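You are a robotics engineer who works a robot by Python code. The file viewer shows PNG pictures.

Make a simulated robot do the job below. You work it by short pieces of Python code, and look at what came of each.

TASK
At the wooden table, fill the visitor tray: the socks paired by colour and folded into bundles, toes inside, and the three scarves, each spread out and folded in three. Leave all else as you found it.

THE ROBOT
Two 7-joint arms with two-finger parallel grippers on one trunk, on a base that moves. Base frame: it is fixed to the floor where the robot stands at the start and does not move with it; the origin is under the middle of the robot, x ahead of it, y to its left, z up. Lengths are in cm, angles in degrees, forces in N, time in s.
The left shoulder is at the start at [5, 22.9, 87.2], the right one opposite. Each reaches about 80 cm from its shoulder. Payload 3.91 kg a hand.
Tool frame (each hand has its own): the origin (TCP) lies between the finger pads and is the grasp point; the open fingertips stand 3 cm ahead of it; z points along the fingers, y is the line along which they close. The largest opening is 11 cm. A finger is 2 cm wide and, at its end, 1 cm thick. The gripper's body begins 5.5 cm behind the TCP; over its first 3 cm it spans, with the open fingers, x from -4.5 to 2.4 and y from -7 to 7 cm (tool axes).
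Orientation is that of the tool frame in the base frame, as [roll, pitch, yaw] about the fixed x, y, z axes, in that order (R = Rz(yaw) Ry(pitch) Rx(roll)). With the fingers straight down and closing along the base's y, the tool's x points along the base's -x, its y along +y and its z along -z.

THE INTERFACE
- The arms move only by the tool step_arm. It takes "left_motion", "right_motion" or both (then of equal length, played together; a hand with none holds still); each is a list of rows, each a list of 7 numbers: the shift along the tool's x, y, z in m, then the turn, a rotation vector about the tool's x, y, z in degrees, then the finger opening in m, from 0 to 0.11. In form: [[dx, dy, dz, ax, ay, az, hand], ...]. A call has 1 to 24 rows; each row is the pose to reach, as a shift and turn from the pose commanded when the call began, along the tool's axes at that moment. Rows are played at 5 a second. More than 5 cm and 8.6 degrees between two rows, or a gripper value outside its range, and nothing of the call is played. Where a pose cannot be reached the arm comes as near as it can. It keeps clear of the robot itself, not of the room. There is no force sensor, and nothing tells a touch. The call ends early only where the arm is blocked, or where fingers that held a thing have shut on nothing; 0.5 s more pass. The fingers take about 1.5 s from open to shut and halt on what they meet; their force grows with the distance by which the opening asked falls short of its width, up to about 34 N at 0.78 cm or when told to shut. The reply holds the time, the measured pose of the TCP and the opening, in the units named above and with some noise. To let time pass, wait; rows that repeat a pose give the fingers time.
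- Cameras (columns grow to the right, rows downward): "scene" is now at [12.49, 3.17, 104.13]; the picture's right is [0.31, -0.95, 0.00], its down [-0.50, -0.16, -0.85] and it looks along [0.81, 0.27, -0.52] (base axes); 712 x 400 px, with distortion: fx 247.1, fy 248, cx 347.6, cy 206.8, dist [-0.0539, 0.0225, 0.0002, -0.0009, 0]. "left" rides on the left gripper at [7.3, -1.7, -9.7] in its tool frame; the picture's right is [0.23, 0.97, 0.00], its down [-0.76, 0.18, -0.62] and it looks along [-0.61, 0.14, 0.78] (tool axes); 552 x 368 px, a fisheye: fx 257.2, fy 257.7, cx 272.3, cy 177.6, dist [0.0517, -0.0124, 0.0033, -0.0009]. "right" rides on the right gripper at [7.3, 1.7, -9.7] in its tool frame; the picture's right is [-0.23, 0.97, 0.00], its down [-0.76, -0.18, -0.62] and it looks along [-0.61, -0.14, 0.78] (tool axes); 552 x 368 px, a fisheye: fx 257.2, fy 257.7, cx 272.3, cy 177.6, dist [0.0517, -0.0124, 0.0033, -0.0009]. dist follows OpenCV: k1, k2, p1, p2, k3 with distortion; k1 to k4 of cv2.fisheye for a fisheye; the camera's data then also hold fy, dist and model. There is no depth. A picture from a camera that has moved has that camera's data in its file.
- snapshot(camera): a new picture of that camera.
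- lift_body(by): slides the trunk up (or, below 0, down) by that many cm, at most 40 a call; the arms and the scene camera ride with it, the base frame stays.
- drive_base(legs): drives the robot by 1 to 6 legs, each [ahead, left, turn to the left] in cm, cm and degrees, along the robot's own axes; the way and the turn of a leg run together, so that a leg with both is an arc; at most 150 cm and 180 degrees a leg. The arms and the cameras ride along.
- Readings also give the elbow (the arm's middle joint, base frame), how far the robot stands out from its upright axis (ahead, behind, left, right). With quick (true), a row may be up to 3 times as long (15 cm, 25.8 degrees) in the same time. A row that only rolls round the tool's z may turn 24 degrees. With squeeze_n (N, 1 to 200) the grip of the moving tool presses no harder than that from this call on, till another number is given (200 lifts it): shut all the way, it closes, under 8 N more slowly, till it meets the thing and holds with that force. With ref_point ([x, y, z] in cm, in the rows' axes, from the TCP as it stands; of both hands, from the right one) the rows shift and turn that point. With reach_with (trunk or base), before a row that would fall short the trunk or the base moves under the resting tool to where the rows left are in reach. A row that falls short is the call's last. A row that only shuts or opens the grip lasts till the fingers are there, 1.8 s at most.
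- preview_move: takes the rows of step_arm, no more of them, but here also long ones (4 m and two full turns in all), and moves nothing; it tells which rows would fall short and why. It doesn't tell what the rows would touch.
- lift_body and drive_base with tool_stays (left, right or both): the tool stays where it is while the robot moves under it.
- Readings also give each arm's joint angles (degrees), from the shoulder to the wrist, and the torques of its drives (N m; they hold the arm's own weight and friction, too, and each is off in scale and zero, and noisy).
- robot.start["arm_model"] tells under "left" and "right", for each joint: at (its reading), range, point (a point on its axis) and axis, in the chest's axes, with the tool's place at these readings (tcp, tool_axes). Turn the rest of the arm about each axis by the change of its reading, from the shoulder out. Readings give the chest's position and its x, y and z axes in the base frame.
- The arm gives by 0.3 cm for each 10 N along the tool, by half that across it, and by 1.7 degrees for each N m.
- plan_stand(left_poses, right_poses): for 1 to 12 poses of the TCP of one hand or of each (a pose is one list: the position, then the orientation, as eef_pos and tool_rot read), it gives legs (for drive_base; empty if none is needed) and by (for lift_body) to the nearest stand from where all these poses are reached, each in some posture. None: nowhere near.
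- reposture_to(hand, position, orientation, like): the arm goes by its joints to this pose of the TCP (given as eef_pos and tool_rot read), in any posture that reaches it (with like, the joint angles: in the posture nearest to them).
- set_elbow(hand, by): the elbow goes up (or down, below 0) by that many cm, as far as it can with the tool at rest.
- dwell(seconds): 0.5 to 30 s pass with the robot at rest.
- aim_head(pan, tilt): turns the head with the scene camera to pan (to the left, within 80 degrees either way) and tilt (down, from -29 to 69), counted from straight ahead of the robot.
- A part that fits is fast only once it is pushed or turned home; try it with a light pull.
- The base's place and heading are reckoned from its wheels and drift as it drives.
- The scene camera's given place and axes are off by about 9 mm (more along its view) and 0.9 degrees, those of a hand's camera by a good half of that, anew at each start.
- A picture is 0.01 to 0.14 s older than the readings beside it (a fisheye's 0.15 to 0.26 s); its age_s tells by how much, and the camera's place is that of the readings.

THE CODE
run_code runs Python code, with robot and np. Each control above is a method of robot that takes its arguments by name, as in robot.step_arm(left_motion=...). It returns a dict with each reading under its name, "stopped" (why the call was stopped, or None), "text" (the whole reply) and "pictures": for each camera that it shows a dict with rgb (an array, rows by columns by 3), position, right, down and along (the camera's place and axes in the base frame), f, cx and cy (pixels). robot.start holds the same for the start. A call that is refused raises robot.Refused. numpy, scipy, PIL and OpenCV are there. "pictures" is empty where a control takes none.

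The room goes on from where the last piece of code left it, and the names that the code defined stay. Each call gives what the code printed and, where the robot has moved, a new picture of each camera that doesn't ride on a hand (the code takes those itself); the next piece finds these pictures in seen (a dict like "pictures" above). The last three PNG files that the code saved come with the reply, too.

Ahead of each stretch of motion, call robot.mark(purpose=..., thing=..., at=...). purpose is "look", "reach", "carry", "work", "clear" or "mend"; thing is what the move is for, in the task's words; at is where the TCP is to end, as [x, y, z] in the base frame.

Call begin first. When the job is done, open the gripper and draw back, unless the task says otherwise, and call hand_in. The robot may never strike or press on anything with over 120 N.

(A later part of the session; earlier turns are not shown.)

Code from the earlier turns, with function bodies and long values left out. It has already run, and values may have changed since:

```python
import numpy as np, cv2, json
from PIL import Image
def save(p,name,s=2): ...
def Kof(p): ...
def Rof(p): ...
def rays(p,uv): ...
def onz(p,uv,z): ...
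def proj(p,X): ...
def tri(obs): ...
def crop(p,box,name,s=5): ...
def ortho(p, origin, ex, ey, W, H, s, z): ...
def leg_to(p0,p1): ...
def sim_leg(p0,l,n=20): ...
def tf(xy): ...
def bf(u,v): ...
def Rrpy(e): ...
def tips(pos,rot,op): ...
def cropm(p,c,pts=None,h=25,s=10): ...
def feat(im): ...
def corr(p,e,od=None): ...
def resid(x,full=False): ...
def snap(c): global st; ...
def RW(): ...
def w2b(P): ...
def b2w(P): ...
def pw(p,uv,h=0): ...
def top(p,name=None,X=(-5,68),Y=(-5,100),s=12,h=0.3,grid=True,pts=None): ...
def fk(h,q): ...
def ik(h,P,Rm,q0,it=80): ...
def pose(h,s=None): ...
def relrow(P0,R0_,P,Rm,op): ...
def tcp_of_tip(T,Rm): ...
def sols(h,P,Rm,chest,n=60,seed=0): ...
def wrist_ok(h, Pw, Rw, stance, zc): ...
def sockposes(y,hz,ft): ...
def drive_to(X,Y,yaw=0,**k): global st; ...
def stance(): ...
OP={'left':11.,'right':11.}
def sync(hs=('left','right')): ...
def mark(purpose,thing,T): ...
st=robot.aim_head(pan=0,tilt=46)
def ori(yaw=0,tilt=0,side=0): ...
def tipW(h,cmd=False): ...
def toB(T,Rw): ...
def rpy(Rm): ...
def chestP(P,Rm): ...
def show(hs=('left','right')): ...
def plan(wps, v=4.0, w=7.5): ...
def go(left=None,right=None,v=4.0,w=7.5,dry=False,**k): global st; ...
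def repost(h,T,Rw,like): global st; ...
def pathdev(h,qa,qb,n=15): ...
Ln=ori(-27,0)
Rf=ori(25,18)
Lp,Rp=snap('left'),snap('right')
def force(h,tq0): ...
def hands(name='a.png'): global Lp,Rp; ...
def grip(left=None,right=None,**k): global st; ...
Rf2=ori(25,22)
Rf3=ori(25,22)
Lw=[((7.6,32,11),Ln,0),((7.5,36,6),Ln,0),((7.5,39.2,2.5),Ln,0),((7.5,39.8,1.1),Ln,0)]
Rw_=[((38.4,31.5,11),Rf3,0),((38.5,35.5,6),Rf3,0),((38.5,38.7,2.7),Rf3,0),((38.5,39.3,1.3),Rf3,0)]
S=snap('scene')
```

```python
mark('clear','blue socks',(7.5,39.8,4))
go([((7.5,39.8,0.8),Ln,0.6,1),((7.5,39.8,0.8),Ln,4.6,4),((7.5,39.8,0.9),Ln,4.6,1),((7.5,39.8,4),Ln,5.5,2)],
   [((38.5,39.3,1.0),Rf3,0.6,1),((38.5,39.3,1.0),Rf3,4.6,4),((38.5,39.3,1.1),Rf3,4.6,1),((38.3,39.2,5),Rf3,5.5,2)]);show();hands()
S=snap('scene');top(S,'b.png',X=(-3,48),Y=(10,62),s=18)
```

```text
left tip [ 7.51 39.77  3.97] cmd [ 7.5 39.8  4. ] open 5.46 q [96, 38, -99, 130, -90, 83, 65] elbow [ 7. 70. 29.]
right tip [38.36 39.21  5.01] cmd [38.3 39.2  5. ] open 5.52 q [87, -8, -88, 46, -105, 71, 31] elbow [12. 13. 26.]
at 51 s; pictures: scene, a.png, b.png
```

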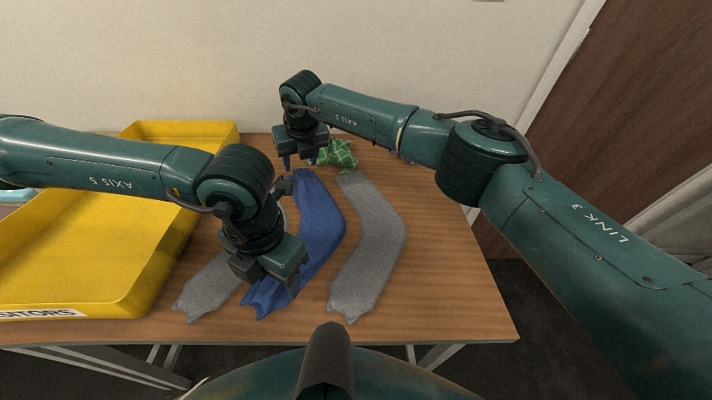

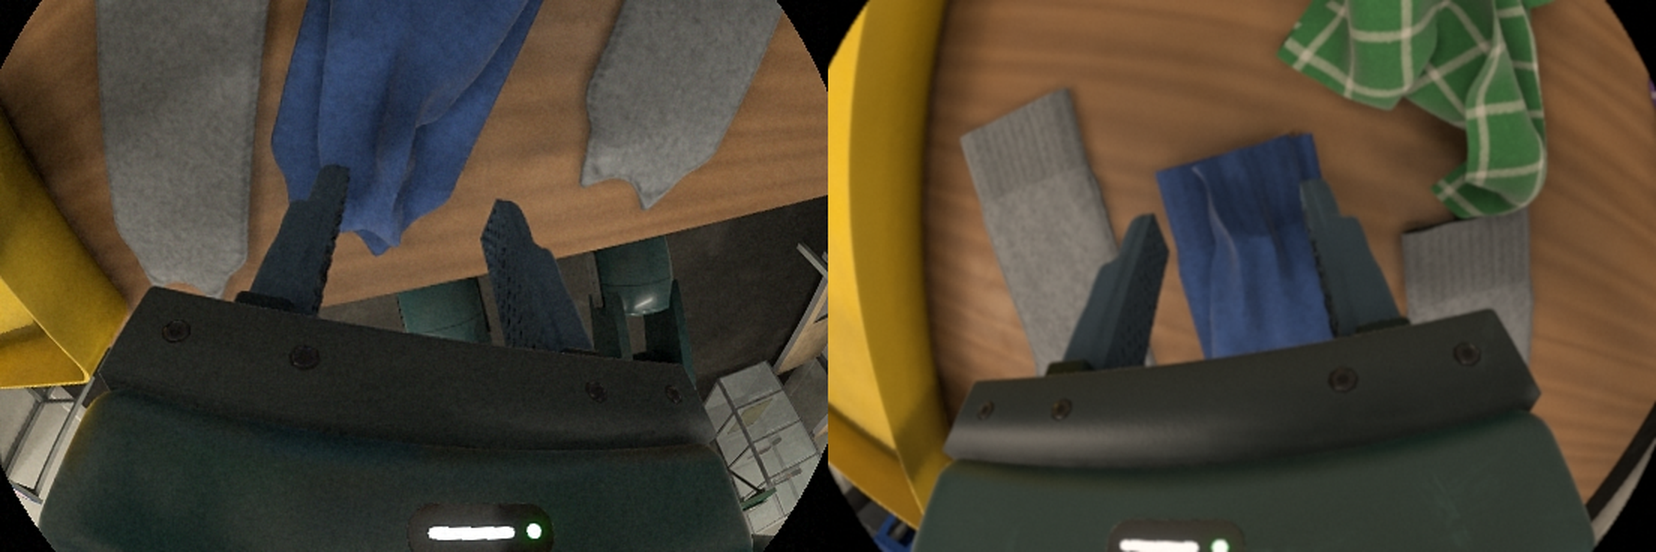

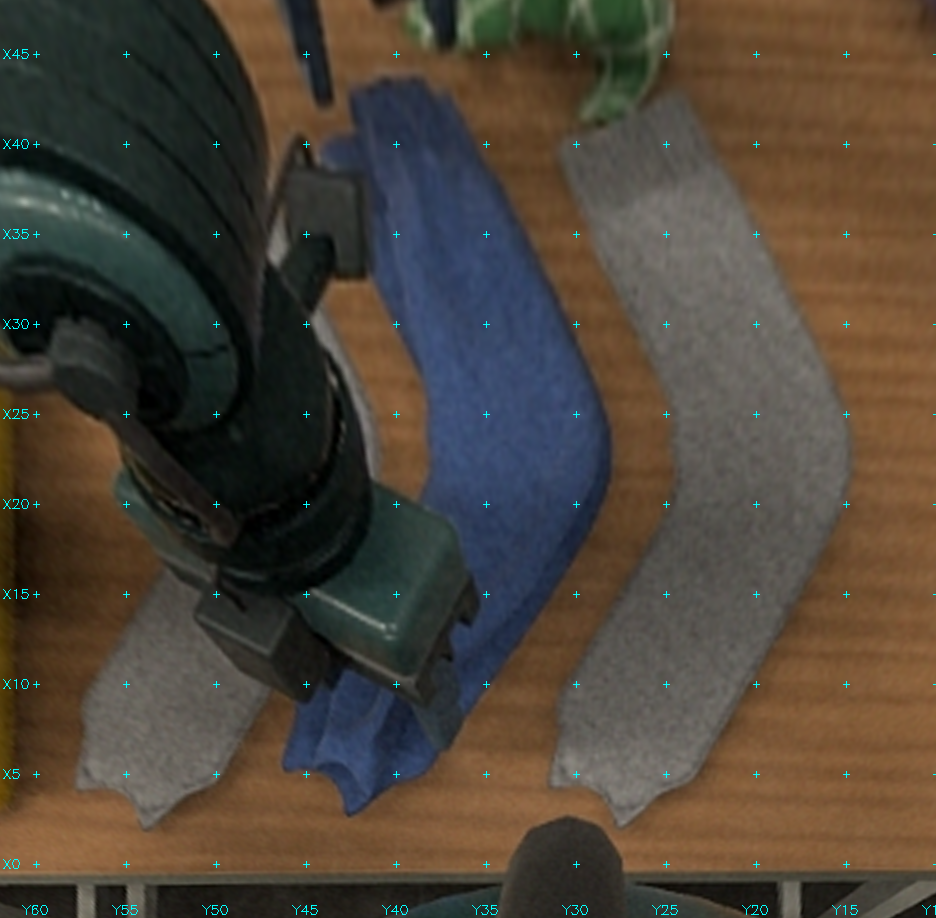

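```python
mark('reach','grey sock',(7.5,26.7,6))
Rf=ori(25,16)
go([((6.5,35,9),Ln,4),((5.5,18,9),Ln,3.2)],[((37,34,11),Rf3,4),((36,16,11),Rf,3.2)])
drive_to(-22,41.5,0)
show();hands()
S=snap('scene');top(S,'b.png',X=(-3,66),Y=(-3,75),s=14)
```

```text
stopped None at [-21.63  41.06  -0.2   27.33]
left tip [ 7.47 29.82  8.98] cmd [ 7.47 29.82  8.98] open 3.25 q [100, -5, -91, 100, -80, 86, 78] elbow [14. 59. 33.]
right tip [37.99 27.53 10.98] cmd [37.99 27.53 10.98] open 3.25 q [92, 30, -85, 78, -96, 82, 23] elbow [11.  4. 29.]
at 55 s; pictures: scene, a.png, b.png
```

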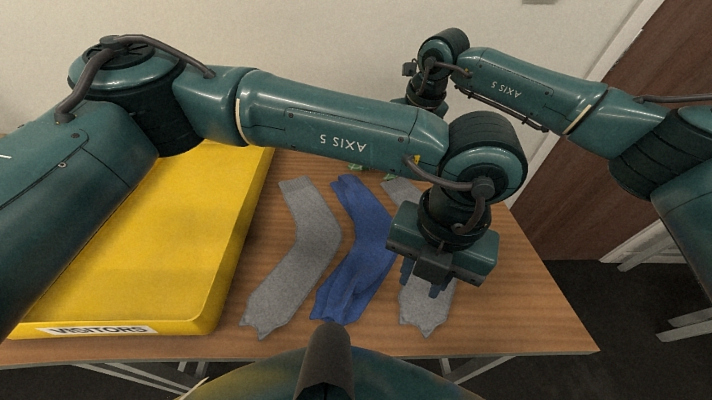

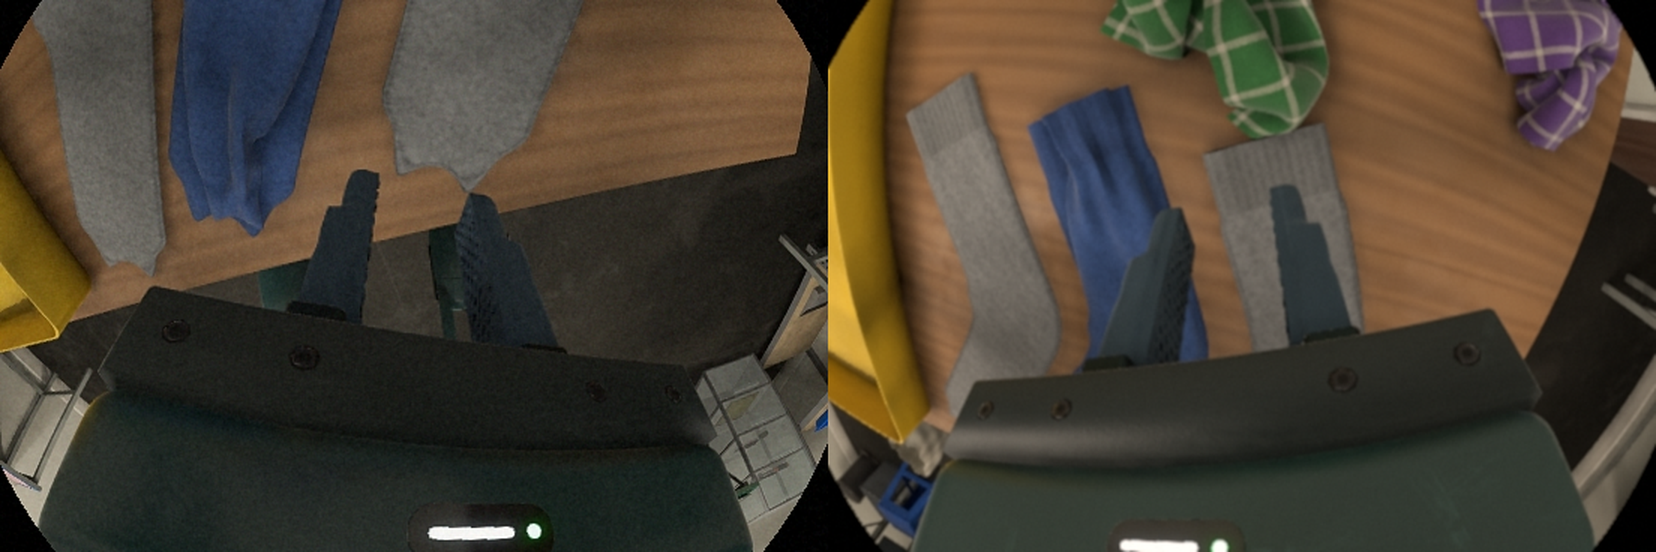

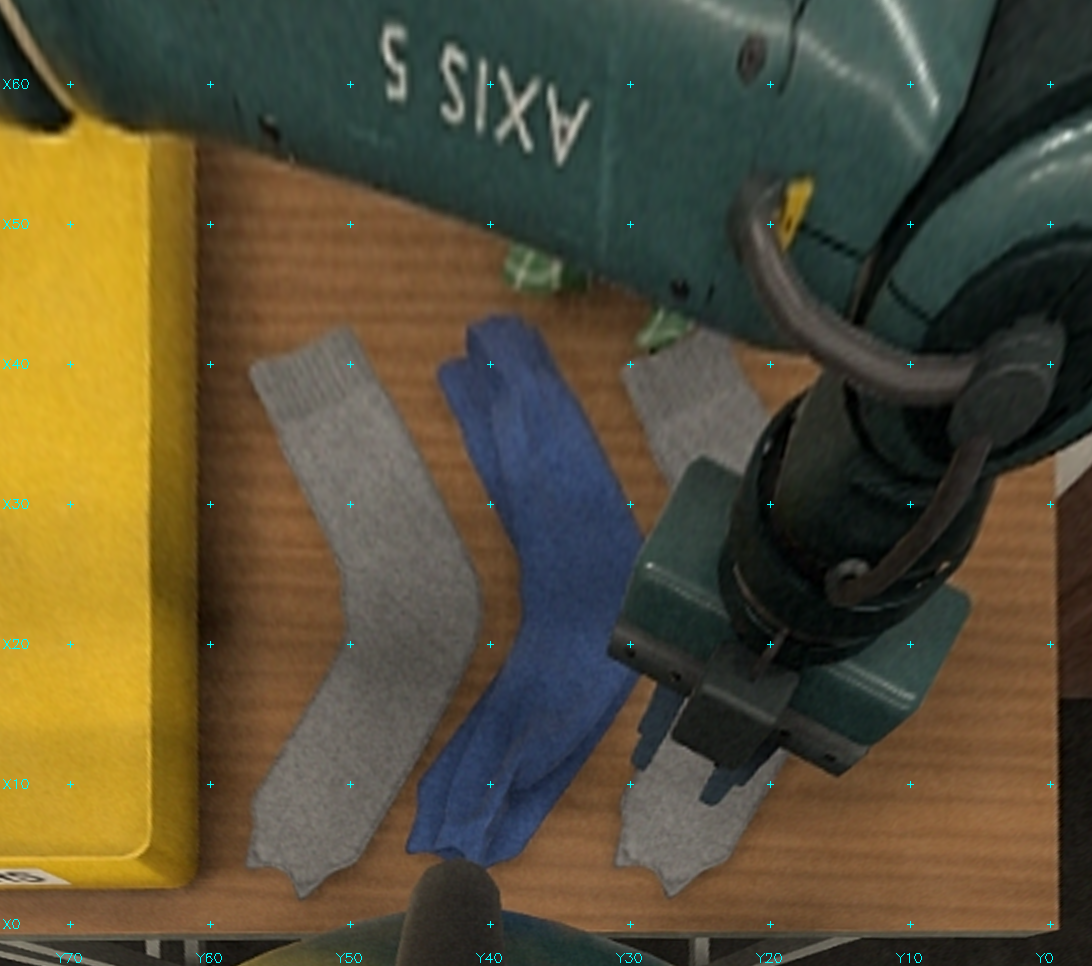

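```python
mark('reach','grey sock',(7.3,26.6,0))
go([((7.3,26.7,3),Ln,3),((7.3,26.6,0.05),Ln,3,3)],[((38.2,25.9,3),Rf,3),((38.2,25.8,0.1),Rf,3,3)]);show()
mark('work','grey sock',(7.3,26.6,0));grip(0,0);show()
if min(st['left_opening'],st['right_opening'])>0.2:
    Rf2=ori(25,20)
    Lw=[((7.4,26.6,7),Ln,0),((7.5,29,15),Ln,0),((7.5,36,17.5),Ln,0),((7.4,43,16),Ln,0)]
    Rw_=[((38.1,25.8,7),Rf,0),((38.0,28.2,15),Rf,0),((38.0,35.2,17.5),Rf2,0),((38.1,42.2,16),Rf2,0)]
    mark('carry','grey sock',(7.4,43,16));go(Lw,Rw_,v=3.5);show()
hands()
```

```text
left tip [ 7.35 26.63  0.34] cmd [ 7.3  26.6   0.05] open 2.98 q [92, -12, -101, 93, -88, 79, 78] elbow [13. 56. 28.]
right tip [38.18 25.85  0.44] cmd [38.2 25.8  0.1] open 2.94 q [82, 32, -88, 77, -102, 71, 21] elbow [10.  4. 24.]
left tip [ 7.29 26.56  0.34] cmd [ 7.3  26.6   0.05] open 0.28 q [92, -12, -101, 93, -88, 79, 78] elbow [13. 55. 28.]
right tip [38.2  25.9   0.44] cmd [38.2 25.8  0.1] open 0.4 q [82, 32, -88, 77, -102, 71, 21] elbow [10.  3. 24.]
left tip [ 7.41 42.96 16.01] cmd [ 7.4 43.  16. ] open 0.25 q [104, 19, -81, 120, -72, 95, 76] elbow [12. 72. 35.]
right tip [38.1  42.17 16.  ] cmd [38.1 42.2 16. ] open 0.4 q [97, 9, -83, 66, -98, 84, 32] elbow [14. 15. 31.]
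at 65 s; pictures: scene, a.png
```

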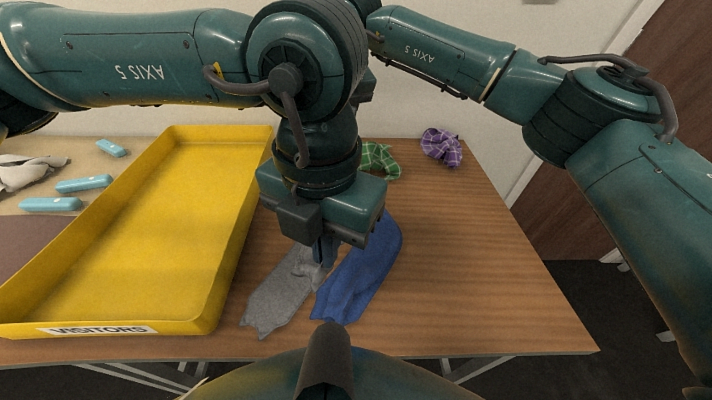

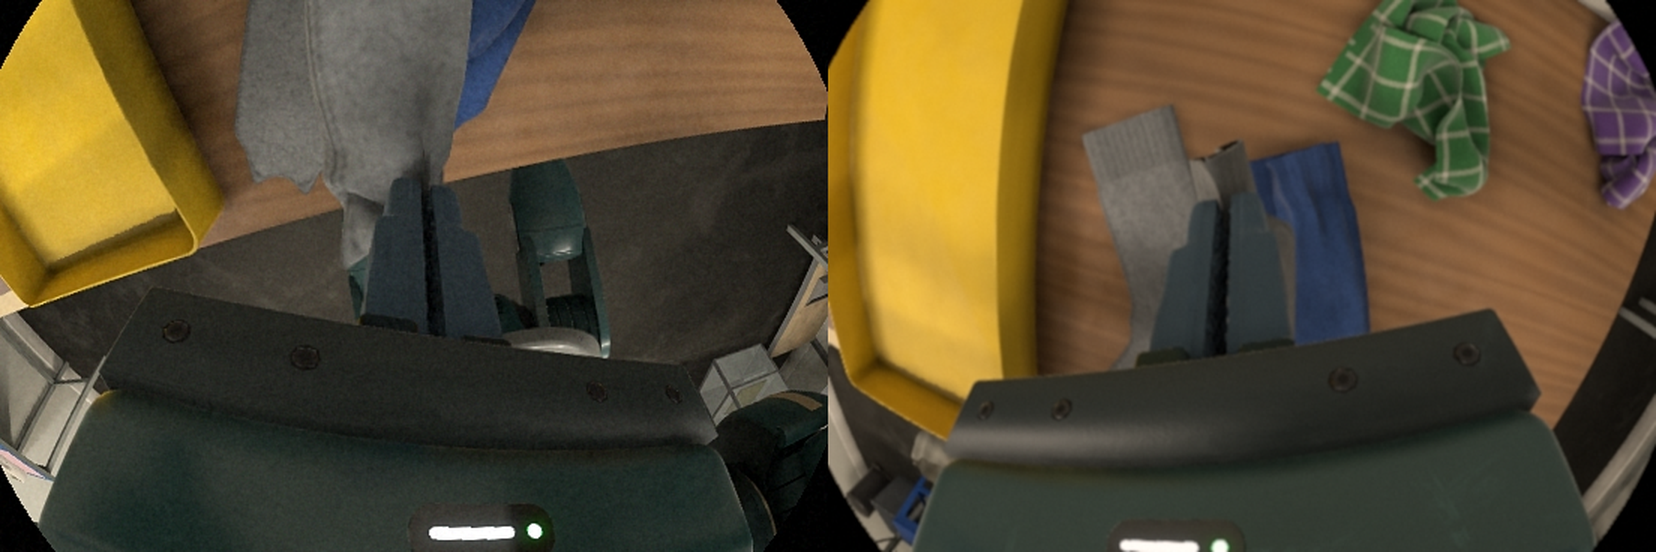

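```python
Rf3=ori(25,20)
Lw=[((7.4,45,11),Ln,0),((7.3,49,6),Ln,0),((7.2,52.2,2.6),Ln,0),((7.2,52.8,1.2),Ln,0)]
Rw_=[((38.2,44.3,11),Rf3,0),((38.3,48.3,6),Rf3,0),((38.3,51.6,2.8),Rf3,0),((38.3,52.2,1.4),Rf3,0)]
mark('carry','grey sock',(7.2,52.8,1.2))
go(Lw,Rw_,v=2.5);show()
mark('clear','grey socks',(7.2,52.8,5))
go([((7.2,52.8,1.2),Ln,3.5,3),((7.2,52.8,5),Ln,4.5,2)],[((38.3,52.2,1.4),Rf3,3.5,3),((37.8,51.8,6),Rf3,4.5,2)]);show();hands()
S=snap('scene');top(S,'b.png',X=(-3,48),Y=(20,66),s=18)
```

```text
left tip [ 7.16 52.77  1.19] cmd [ 7.2 52.8  1.2] open 0.25 q [88, 40, -97, 136, -98, 85, 69] elbow [ 8. 83. 26.]
right tip [38.28 52.28  1.41] cmd [38.3 52.2  1.4] open 0.4 q [84, -10, -90, 47, -106, 70, 34] elbow [13. 25. 24.]
left tip [ 7.2  52.84  4.99] cmd [ 7.2 52.8  5. ] open 4.46 q [92, 41, -93, 136, -90, 88, 69] elbow [ 8. 83. 28.]
right tip [37.78 51.84  6.03] cmd [37.8 51.8  6. ] open 4.5 q [88, -7, -89, 52, -103, 74, 35] elbow [14. 24. 27.]
at 80 s; pictures: scene, a.png, b.png
```

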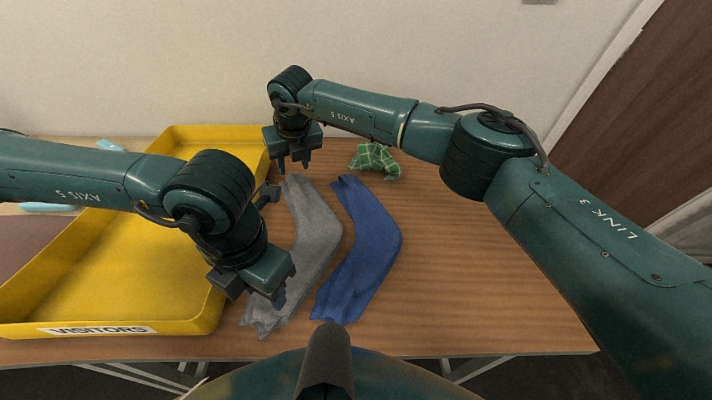

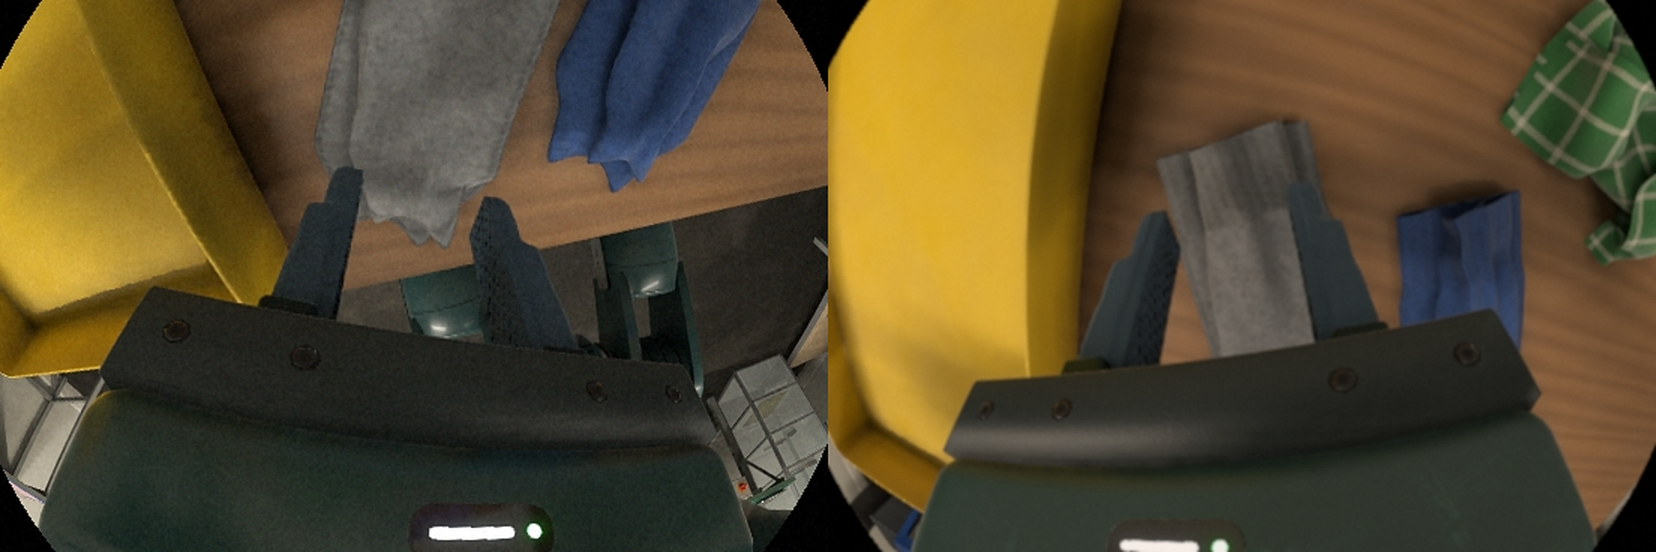

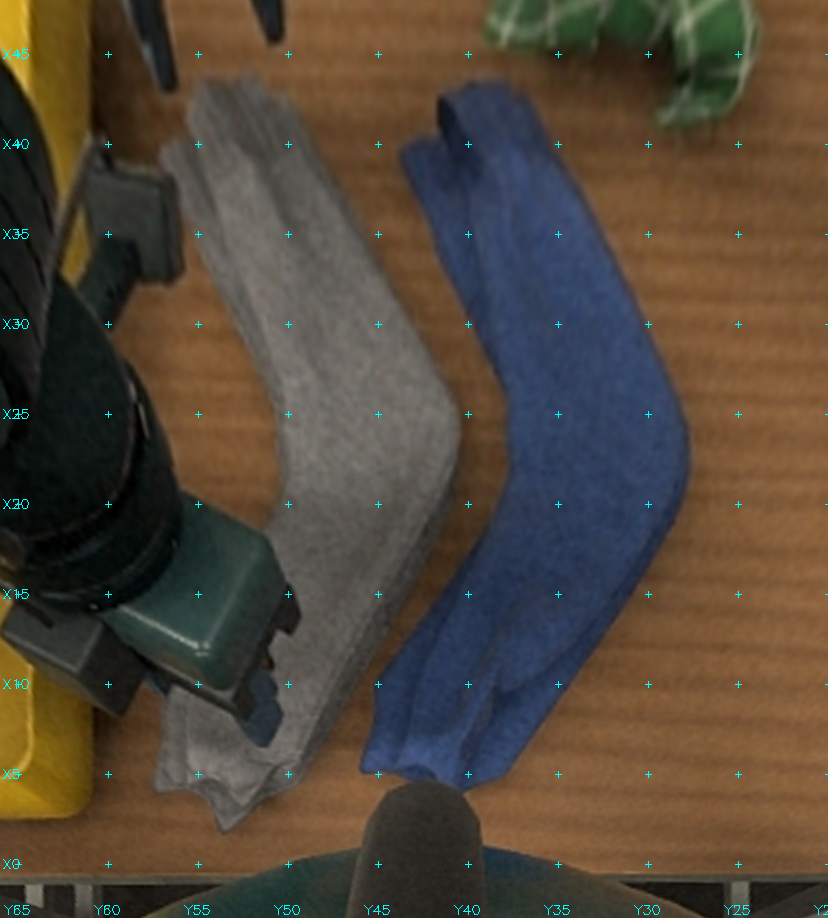

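```python
def dirv(a): return np.array([np.cos(np.radians(a)),np.sin(np.radians(a)),0])
d=dirv(-26);tip=np.array([1.8,53.5,0]);Rg=ori(-116,0,3)
c=tip+3*d
Lw=[(c+[0,0,3.5],Rg,6)];Rw_=[((20,14,16),ori(30,0),6)]
go(Lw,Rw_,dry=True)
mark('reach','grey socks, toes',c+[0,0,3.5]);go(Lw,Rw_);show();hands()
top(Lp,'b.png',X=(-4,20),Y=(40,64),s=30,pts=[tip,c,tip+6*d])
```

```text
12 rows: every row is in reach
left tip [ 4.49 52.19  3.56] cmd [ 4.5  52.18  3.5 ] open 5.92 q [91, 39, -97, 143, -98, 85, -12] elbow [ 9. 82. 28.]
right tip [19.97 14.01 16.02] cmd [20. 14. 16.] open 6.04 q [98, 60, -82, 110, -80, 103, 21] elbow [ 0. -7. 31.]
at 83 s; pictures: scene, a.png, b.png
```

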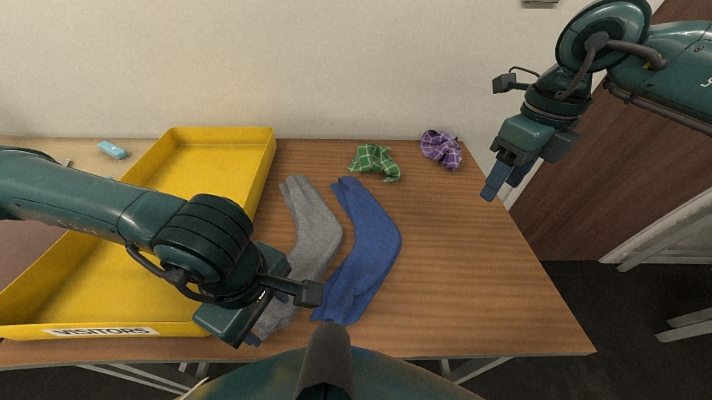

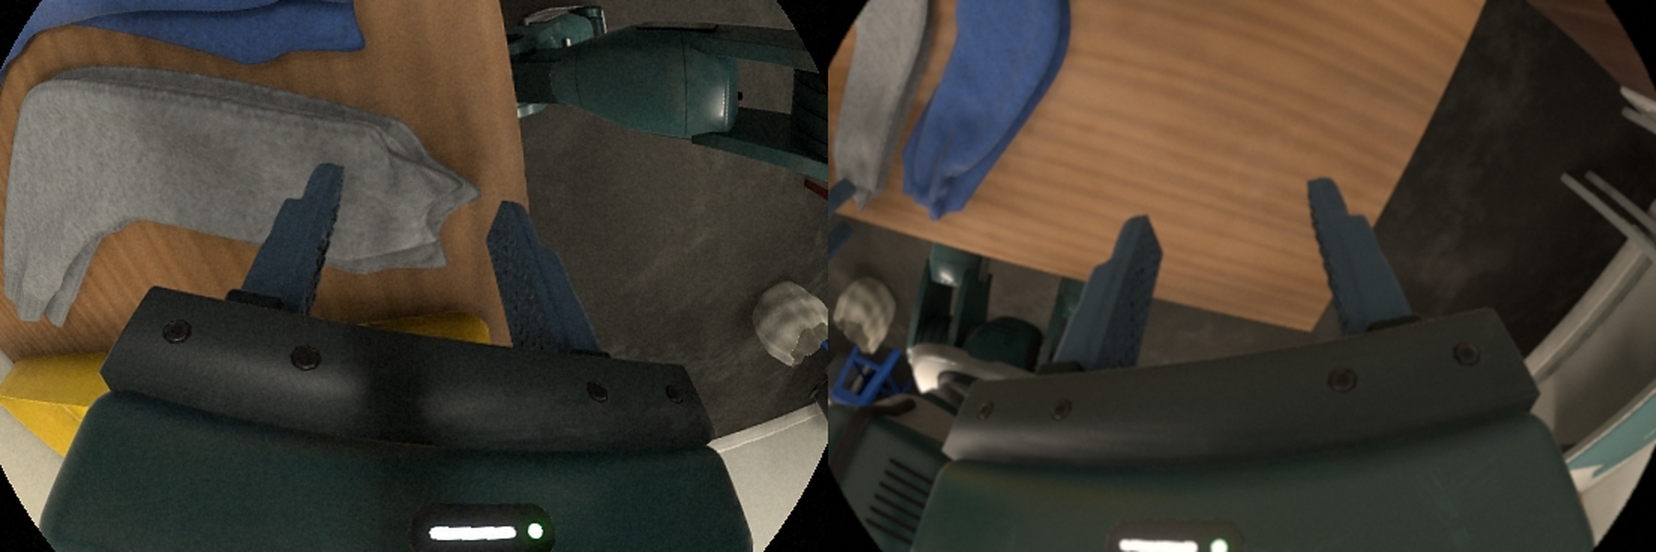

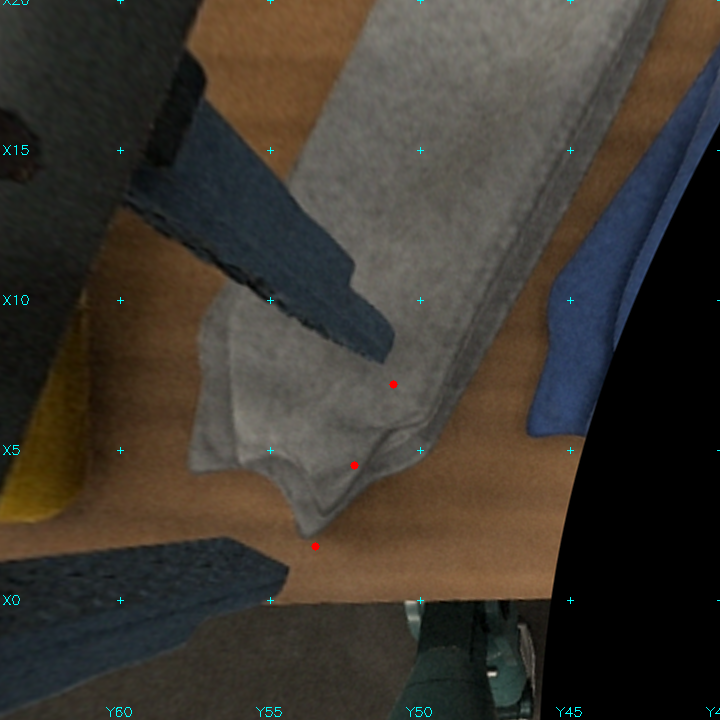

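```python
d=dirv(-19);tip=np.array([1.7,53.9,0]);Rg=ori(-109,0,3);c=tip+3.1*d
mark('work','grey socks, toes',c)
go([(c+[0,0,0.1],Rg,6.2,3)]);show(['left']);La=snap('left')
Rg2=ori(-109,0,2)
go([(c+2.9*d+[0,0,0.15],Rg2,0.3,7),(c+2.9*d+[0,0,0.15],Rg2,0,2)]);show(['left']);Lb=snap('left')
def side(ps,name='a.png',box=None,s=1.5):
    ims=[np.array(Image.fromarray(p['rgb']).crop(box)) if box else p['rgb'] for p in ps];im=Image.fromarray(np.hstack(ims));im.resize((int(im.width*s),int(im.height*s)),Image.LANCZOS).save(name)
side([La,Lb],box=(130,10,420,230),s=2.8)
```

```text
left tip [ 4.59 52.93  0.38] cmd [ 4.63 52.89  0.1 ] open 6.2 q [86, 41, -101, 142, -105, 84, -6] elbow [ 8. 83. 26.]
left tip [ 7.29 51.97  0.42] cmd [ 7.37 51.95  0.15] open 0.47 q [86, 39, -100, 136, -103, 84, -10] elbow [ 9. 82. 26.]
at 86 s; pictures: scene, a.png
```

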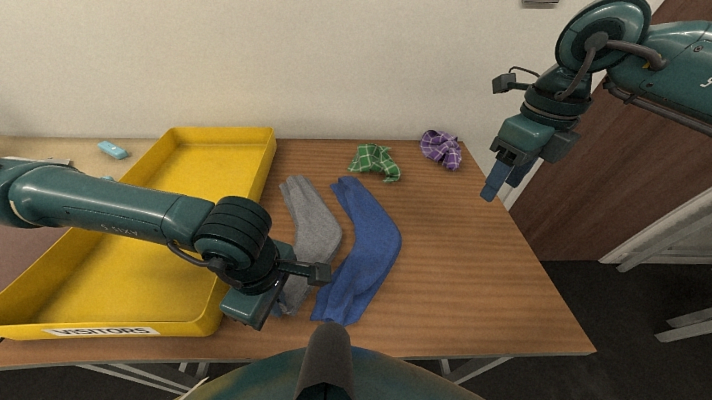

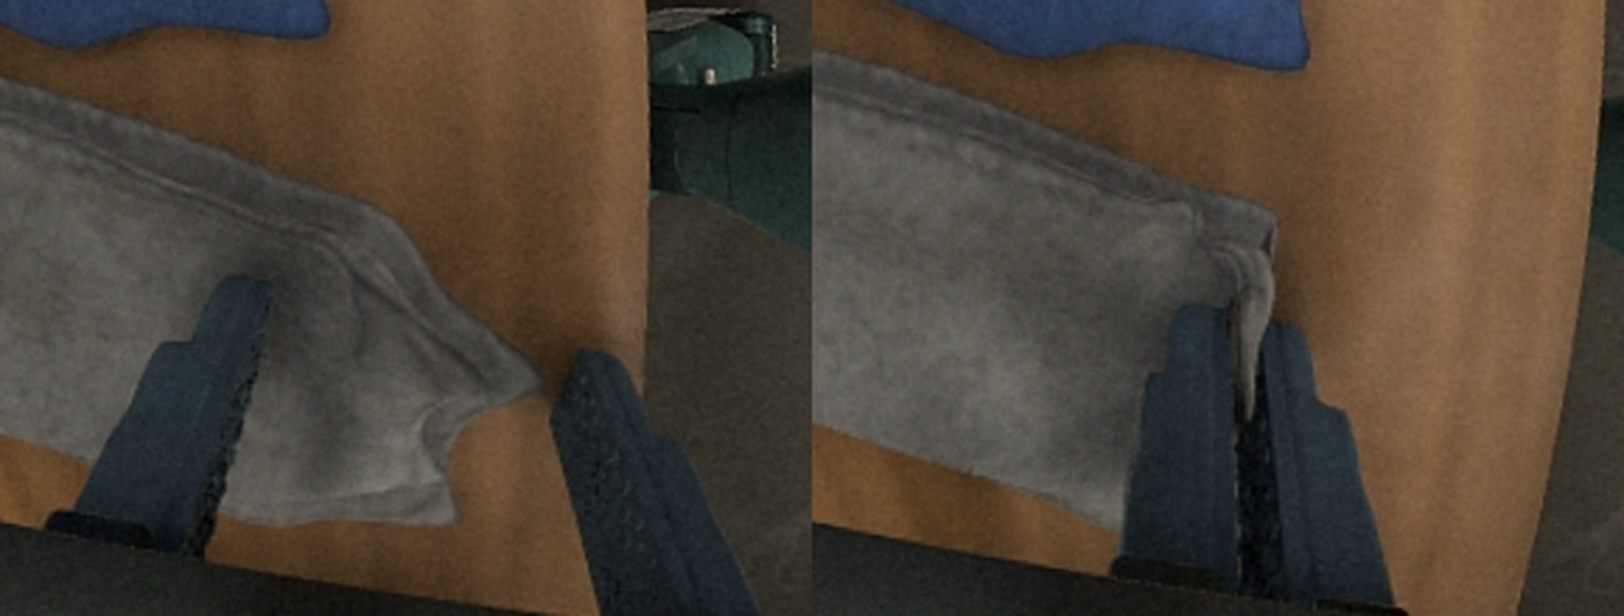

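```python
def O_(yaw,side,tilt=0): return ori(yaw,tilt,side)
mark('work','grey socks, fold the toes in',(21.9,47,3))
go([((8.3,51.5,3.8),O_(-109,0),0),((11.5,50,6.8),O_(-109,-8),0),((15.2,48.5,7.6),O_(-108,-17),0),((19.2,47.6,6.3),O_(-107,-27),0),((22,47,3),O_(-107,-35),0)],v=2.5);show(['left'])
La=snap('left');S=snap('scene')
Image.fromarray(np.hstack([cv2.resize(La['rgb'],(900,600)),cv2.resize(S['rgb'][130:370,130:450],(800,600),interpolation=cv2.INTER_CUBIC)])).save('a.png')
```

```text
left tip [21.93 47.06  3.  ] cmd [22. 47.  3.] open 0.43 q [90, 6, -104, 58, -63, 107, -54] elbow [14. 65. 27.]
at 89 s; pictures: scene, a.png
```

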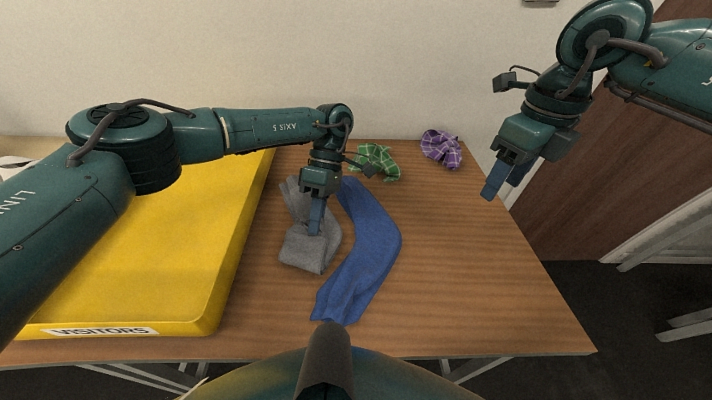

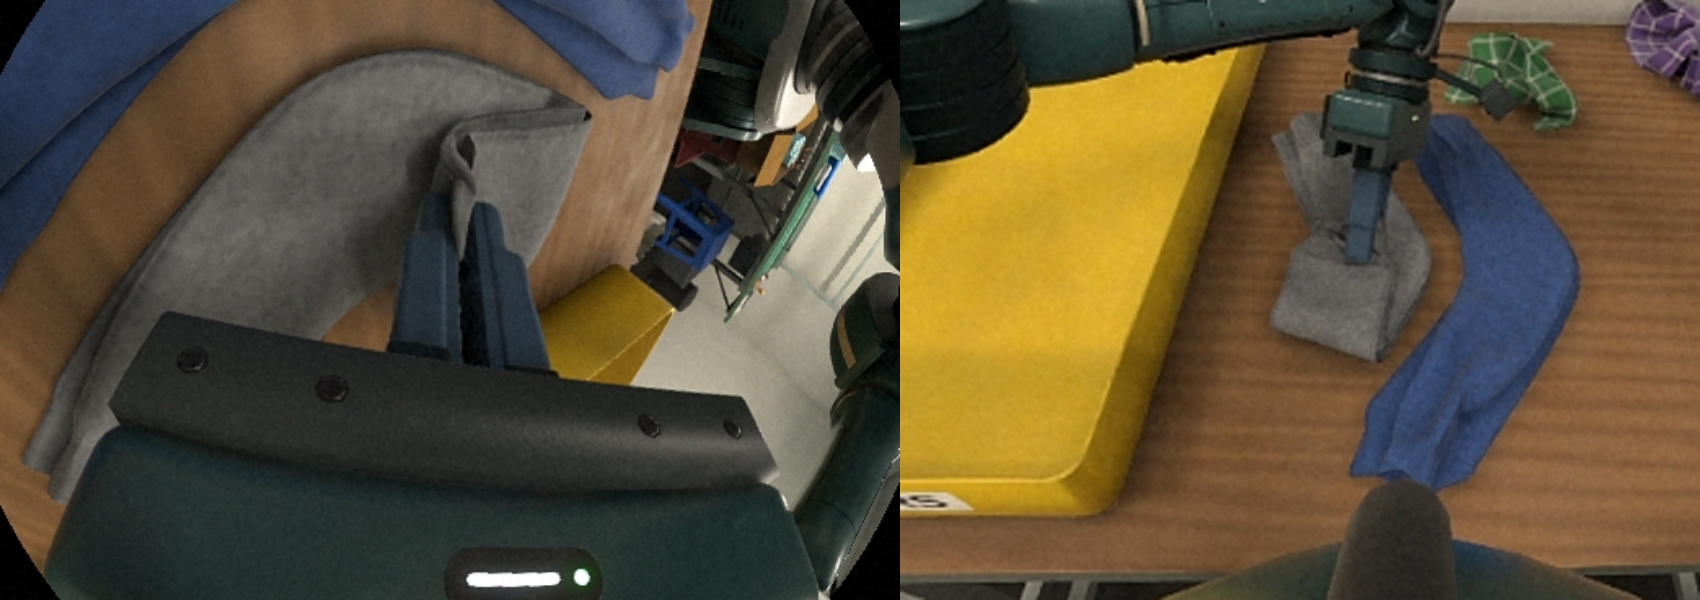

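```python
mark('clear','grey socks',(28,47,8))
go([((22.4,46.3,2.5),O_(-107,-35),0,2),((22.4,46.3,2.7),O_(-107,-35),2.5,3),((26,46.5,6),O_(-103,-30),3.5)])
d=dirv(205);tip=np.array([41.7,53.7,0]);c=tip+2.5*d
mark('reach','grey socks, cuffs',c+[0,0,4])
go([((34,50,7),O_(-80,-12),5),(c+[0,0,4],O_(-65,-3),5)]);show(['left'])
La=snap('left');S=snap('scene')
Image.fromarray(np.hstack([top(La,X=(10,48),Y=(38,62),s=22,pts=[tip,c,tip+5*d]),top(S,X=(10,48),Y=(32,62),s=22)])).save('a.png');save(La,'b.png')
```

```text
left tip [39.43 52.61  4.06] cmd [39.43 52.64  4.  ] open 4.99 q [94, 10, -105, 43, -75, 84, -33] elbow [14. 67. 29.]
at 93 s; pictures: scene, a.png, b.png
```

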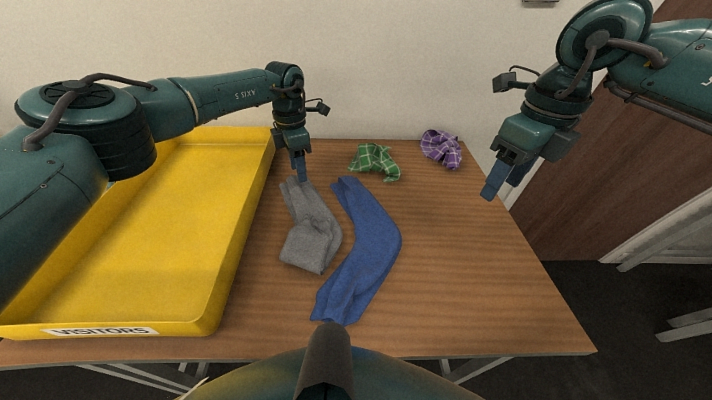

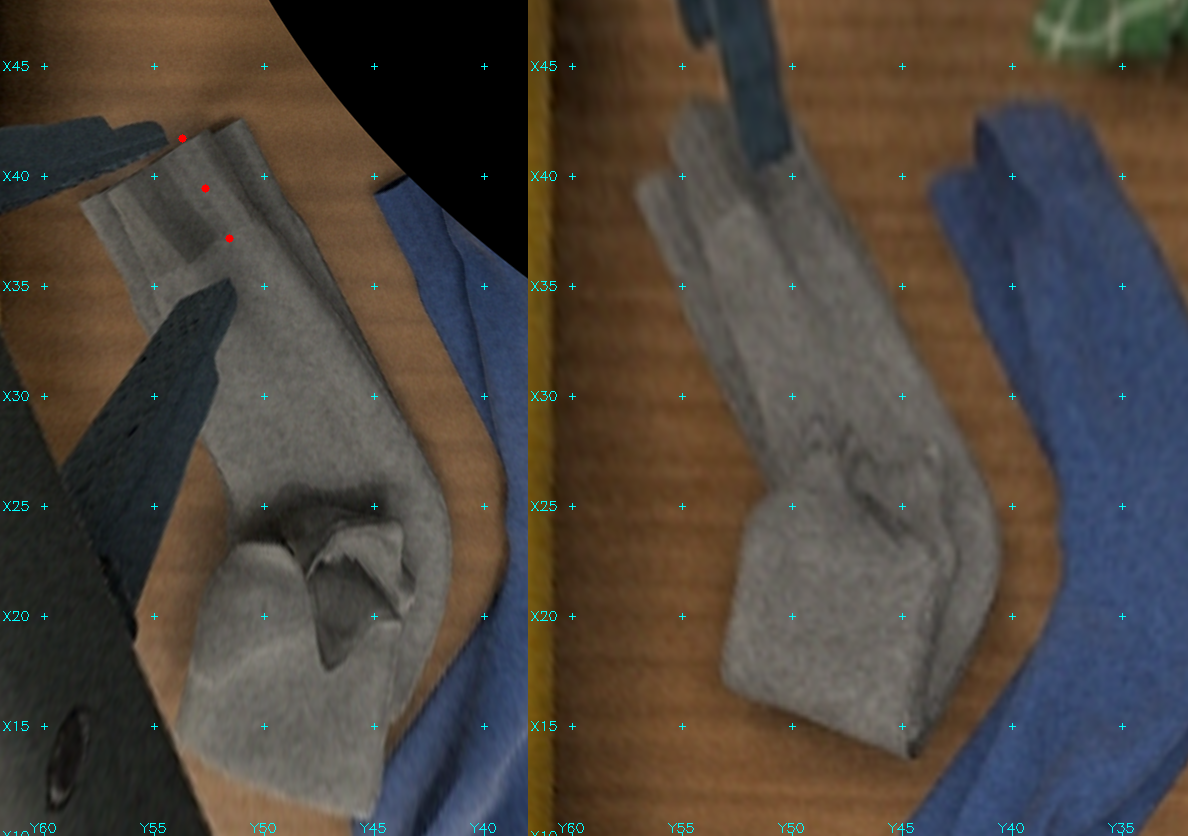

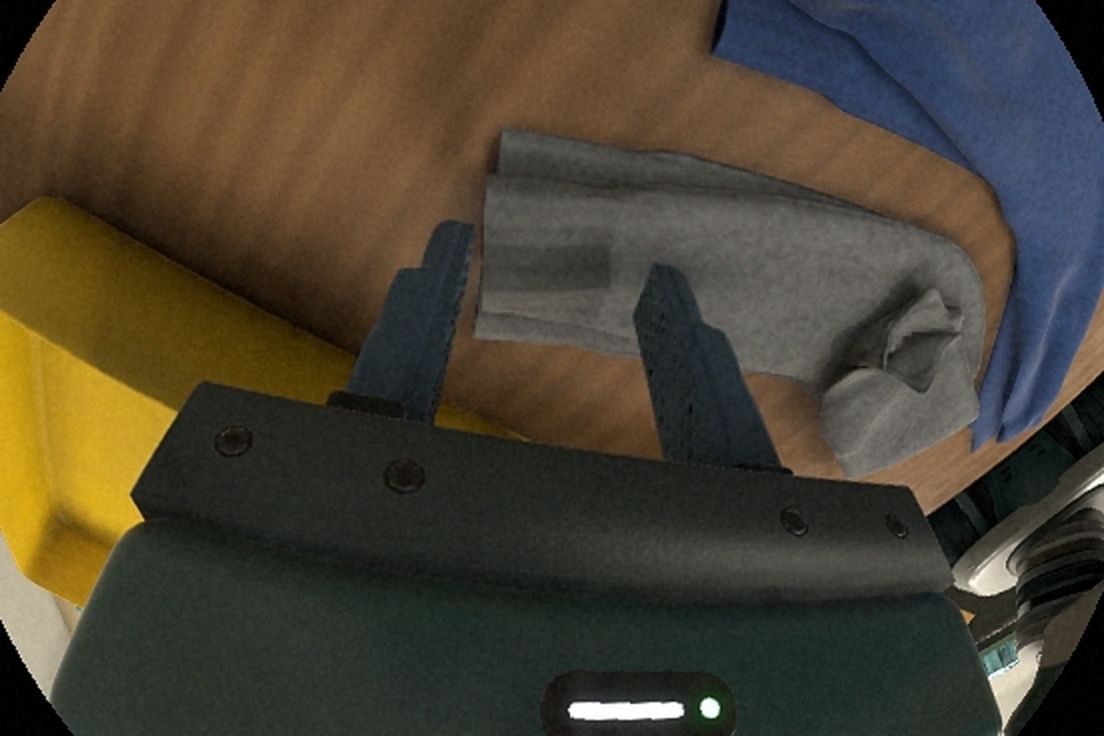

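```python
def scoop(h,edge,ang,op,yaw,tilt=0,z=0.1,lean=3):
    # edge: where the outer finger's pad comes down; ang: inward direction; the inner finger stays while the outer sweeps in
    d=dirv(ang);sg=np.sign(dirv(yaw+90)@d);c=np.array([edge[0],edge[1],0])+op/2*d
    return [(c+[0,0,z],ori(yaw,tilt,sg*lean),op,3)],[(c+(op/2-0.2)*d+[0,0,z+0.05],ori(yaw,tilt,sg*lean*0.7),0.3,int(np.ceil(op*1.1))),(c+(op/2-0.2)*d+[0,0,z+0.05],ori(yaw,tilt,sg*lean*0.7),0,2)]
a1,a2=scoop('left',(41.6,54.4),206,4.6,-64)
mark('work','grey socks, cuffs',a2[-1][0]);go(a1);show(['left']);La=snap('left');go(a2);show(['left']);Lb=snap('left')
side([La,Lb],box=(130,10,420,230),s=2.8)
```

```text
left tip [39.42 53.23  0.54] cmd [39.53 53.39  0.1 ] open 4.43 q [90, 10, -105, 42, -76, 81, -33] elbow [14. 67. 27.]
left tip [37.81 52.46  0.66] cmd [37.65 52.47  0.15] open 0.62 q [92, 13, -106, 52, -77, 79, -26] elbow [14. 69. 28.]
at 96 s; pictures: scene, a.png
```

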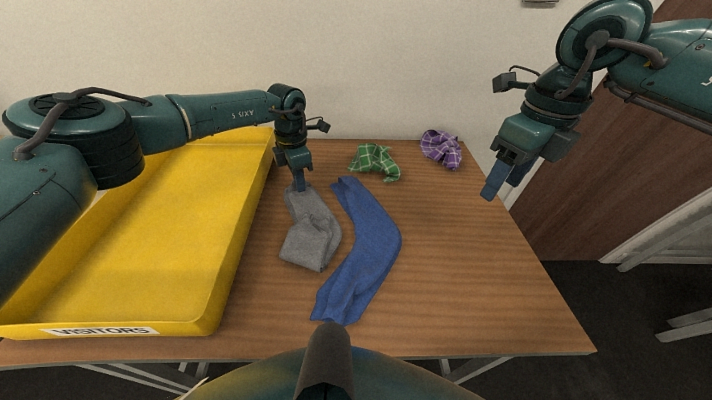

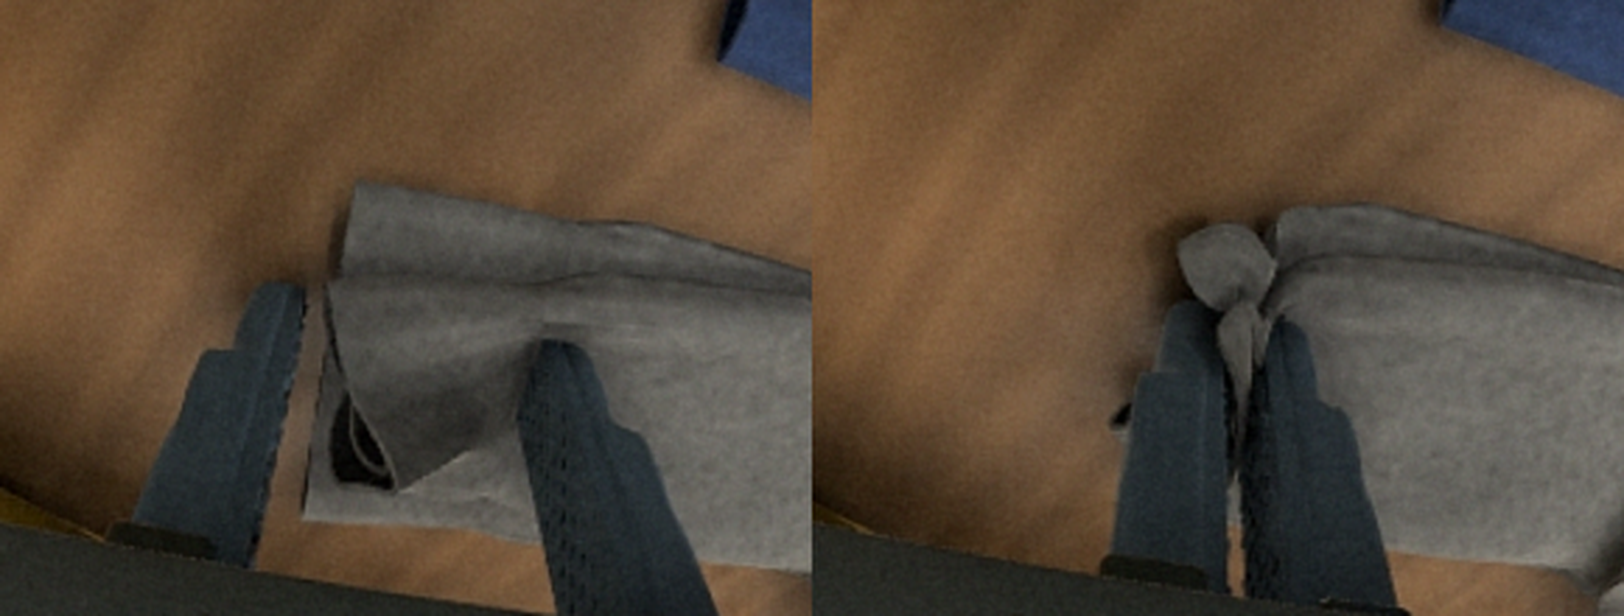

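```python
mark('work','grey socks, fold the cuffs over',(18.8,47.6,4))
go([((36.6,52,4.8),O_(-65,0),0),((32.5,49.8,9.3),O_(-72,8),0),((27,47.6,10.6),O_(-80,17),0),((22,47.3,8.3),O_(-87,27),0),((18.8,47.5,4.2),O_(-92,35),0)],v=2.8);show(['left'])
def look(h='left',box=(130,130,450,370),name='a.png'):
    global La,S
    La=snap(h);S=snap('scene');c_=S['rgb'][box[1]:box[3],box[0]:box[2]]
    Image.fromarray(np.hstack([cv2.resize(La['rgb'],(900,600),interpolation=cv2.INTER_CUBIC),cv2.resize(c_,(int(600*c_.shape[1]/c_.shape[0]),600),interpolation=cv2.INTER_CUBIC)])).save(name)
look()
```

```text
left tip [18.78 47.4   4.24] cmd [18.8 47.5  4.2] open 0.56 q [108, 21, -119, 132, -126, 75, 28] elbow [12. 74. 36.]
at 99 s; pictures: scene, a.png
```

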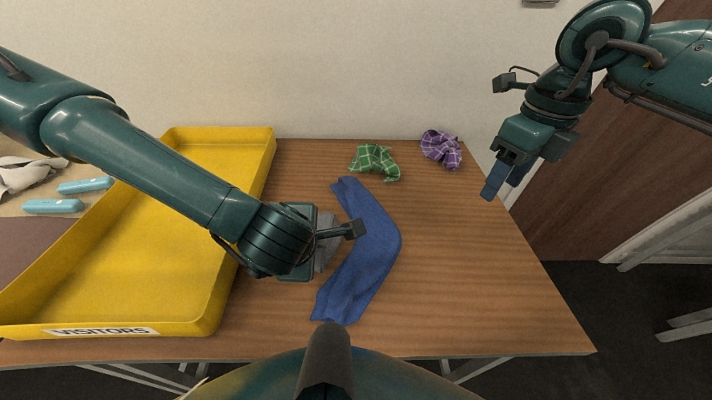

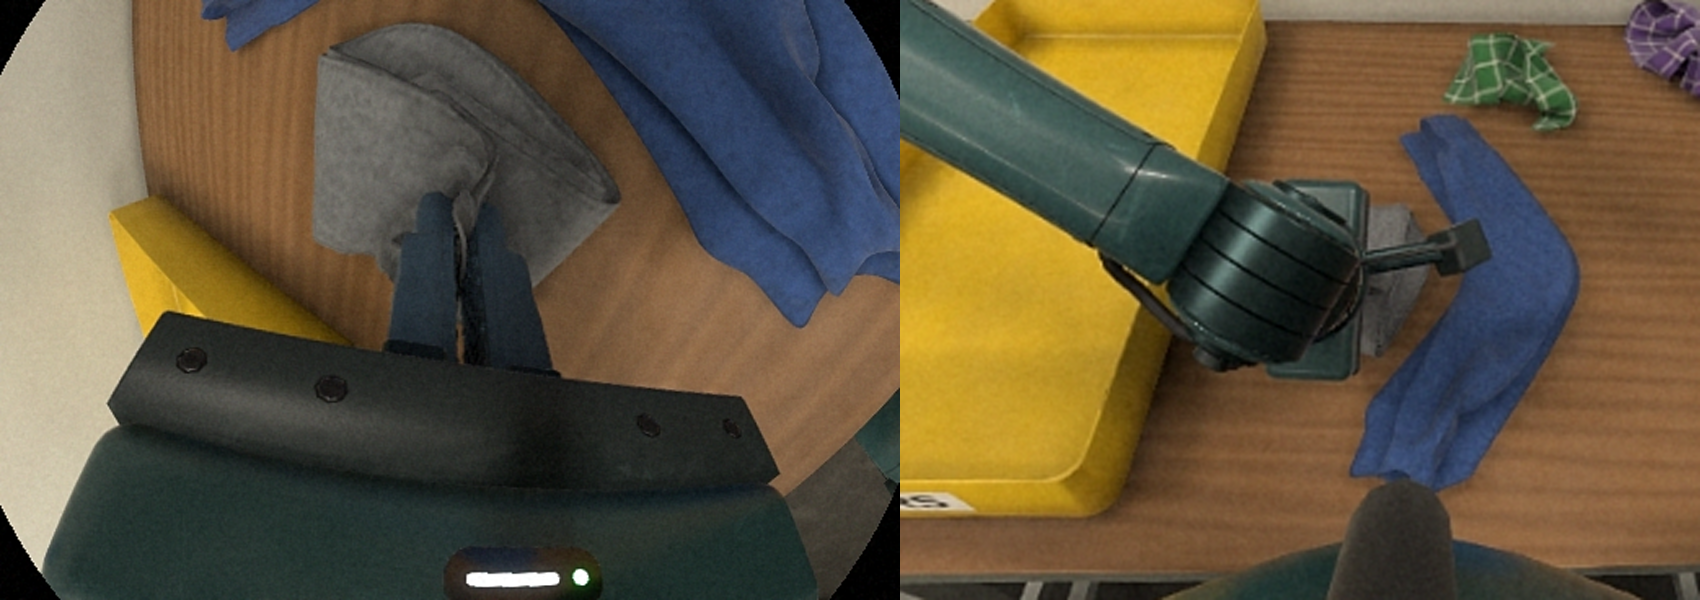

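```python
mark('clear','grey socks',(12,46,8))
go([((17.6,47.3,2.9),O_(-93,35),0,2),((17.6,47.3,3.0),O_(-93,35),2.5,3),((14.6,47,6),O_(-95,30),3.5)])
mark('reach','blue socks, toes',(5.8,41.3,4))
go([((9.5,44,7),O_(-103,12),5),((5.8,41.3,4),O_(-110,3),6)]);show(['left'])
La=snap('left');S=snap('scene')
Image.fromarray(np.hstack([top(La,X=(-3,35),Y=(28,58),s=22),top(S,X=(7,45),Y=(25,58),s=22)])).save('a.png');save(La,'b.png')
```

```text
left tip [ 5.79 41.26  4.04] cmd [ 5.8 41.3  4. ] open 5.95 q [106, 12, -107, 126, -88, 71, 2] elbow [13. 69. 36.]
at 103 s; pictures: scene, a.png, b.png
```

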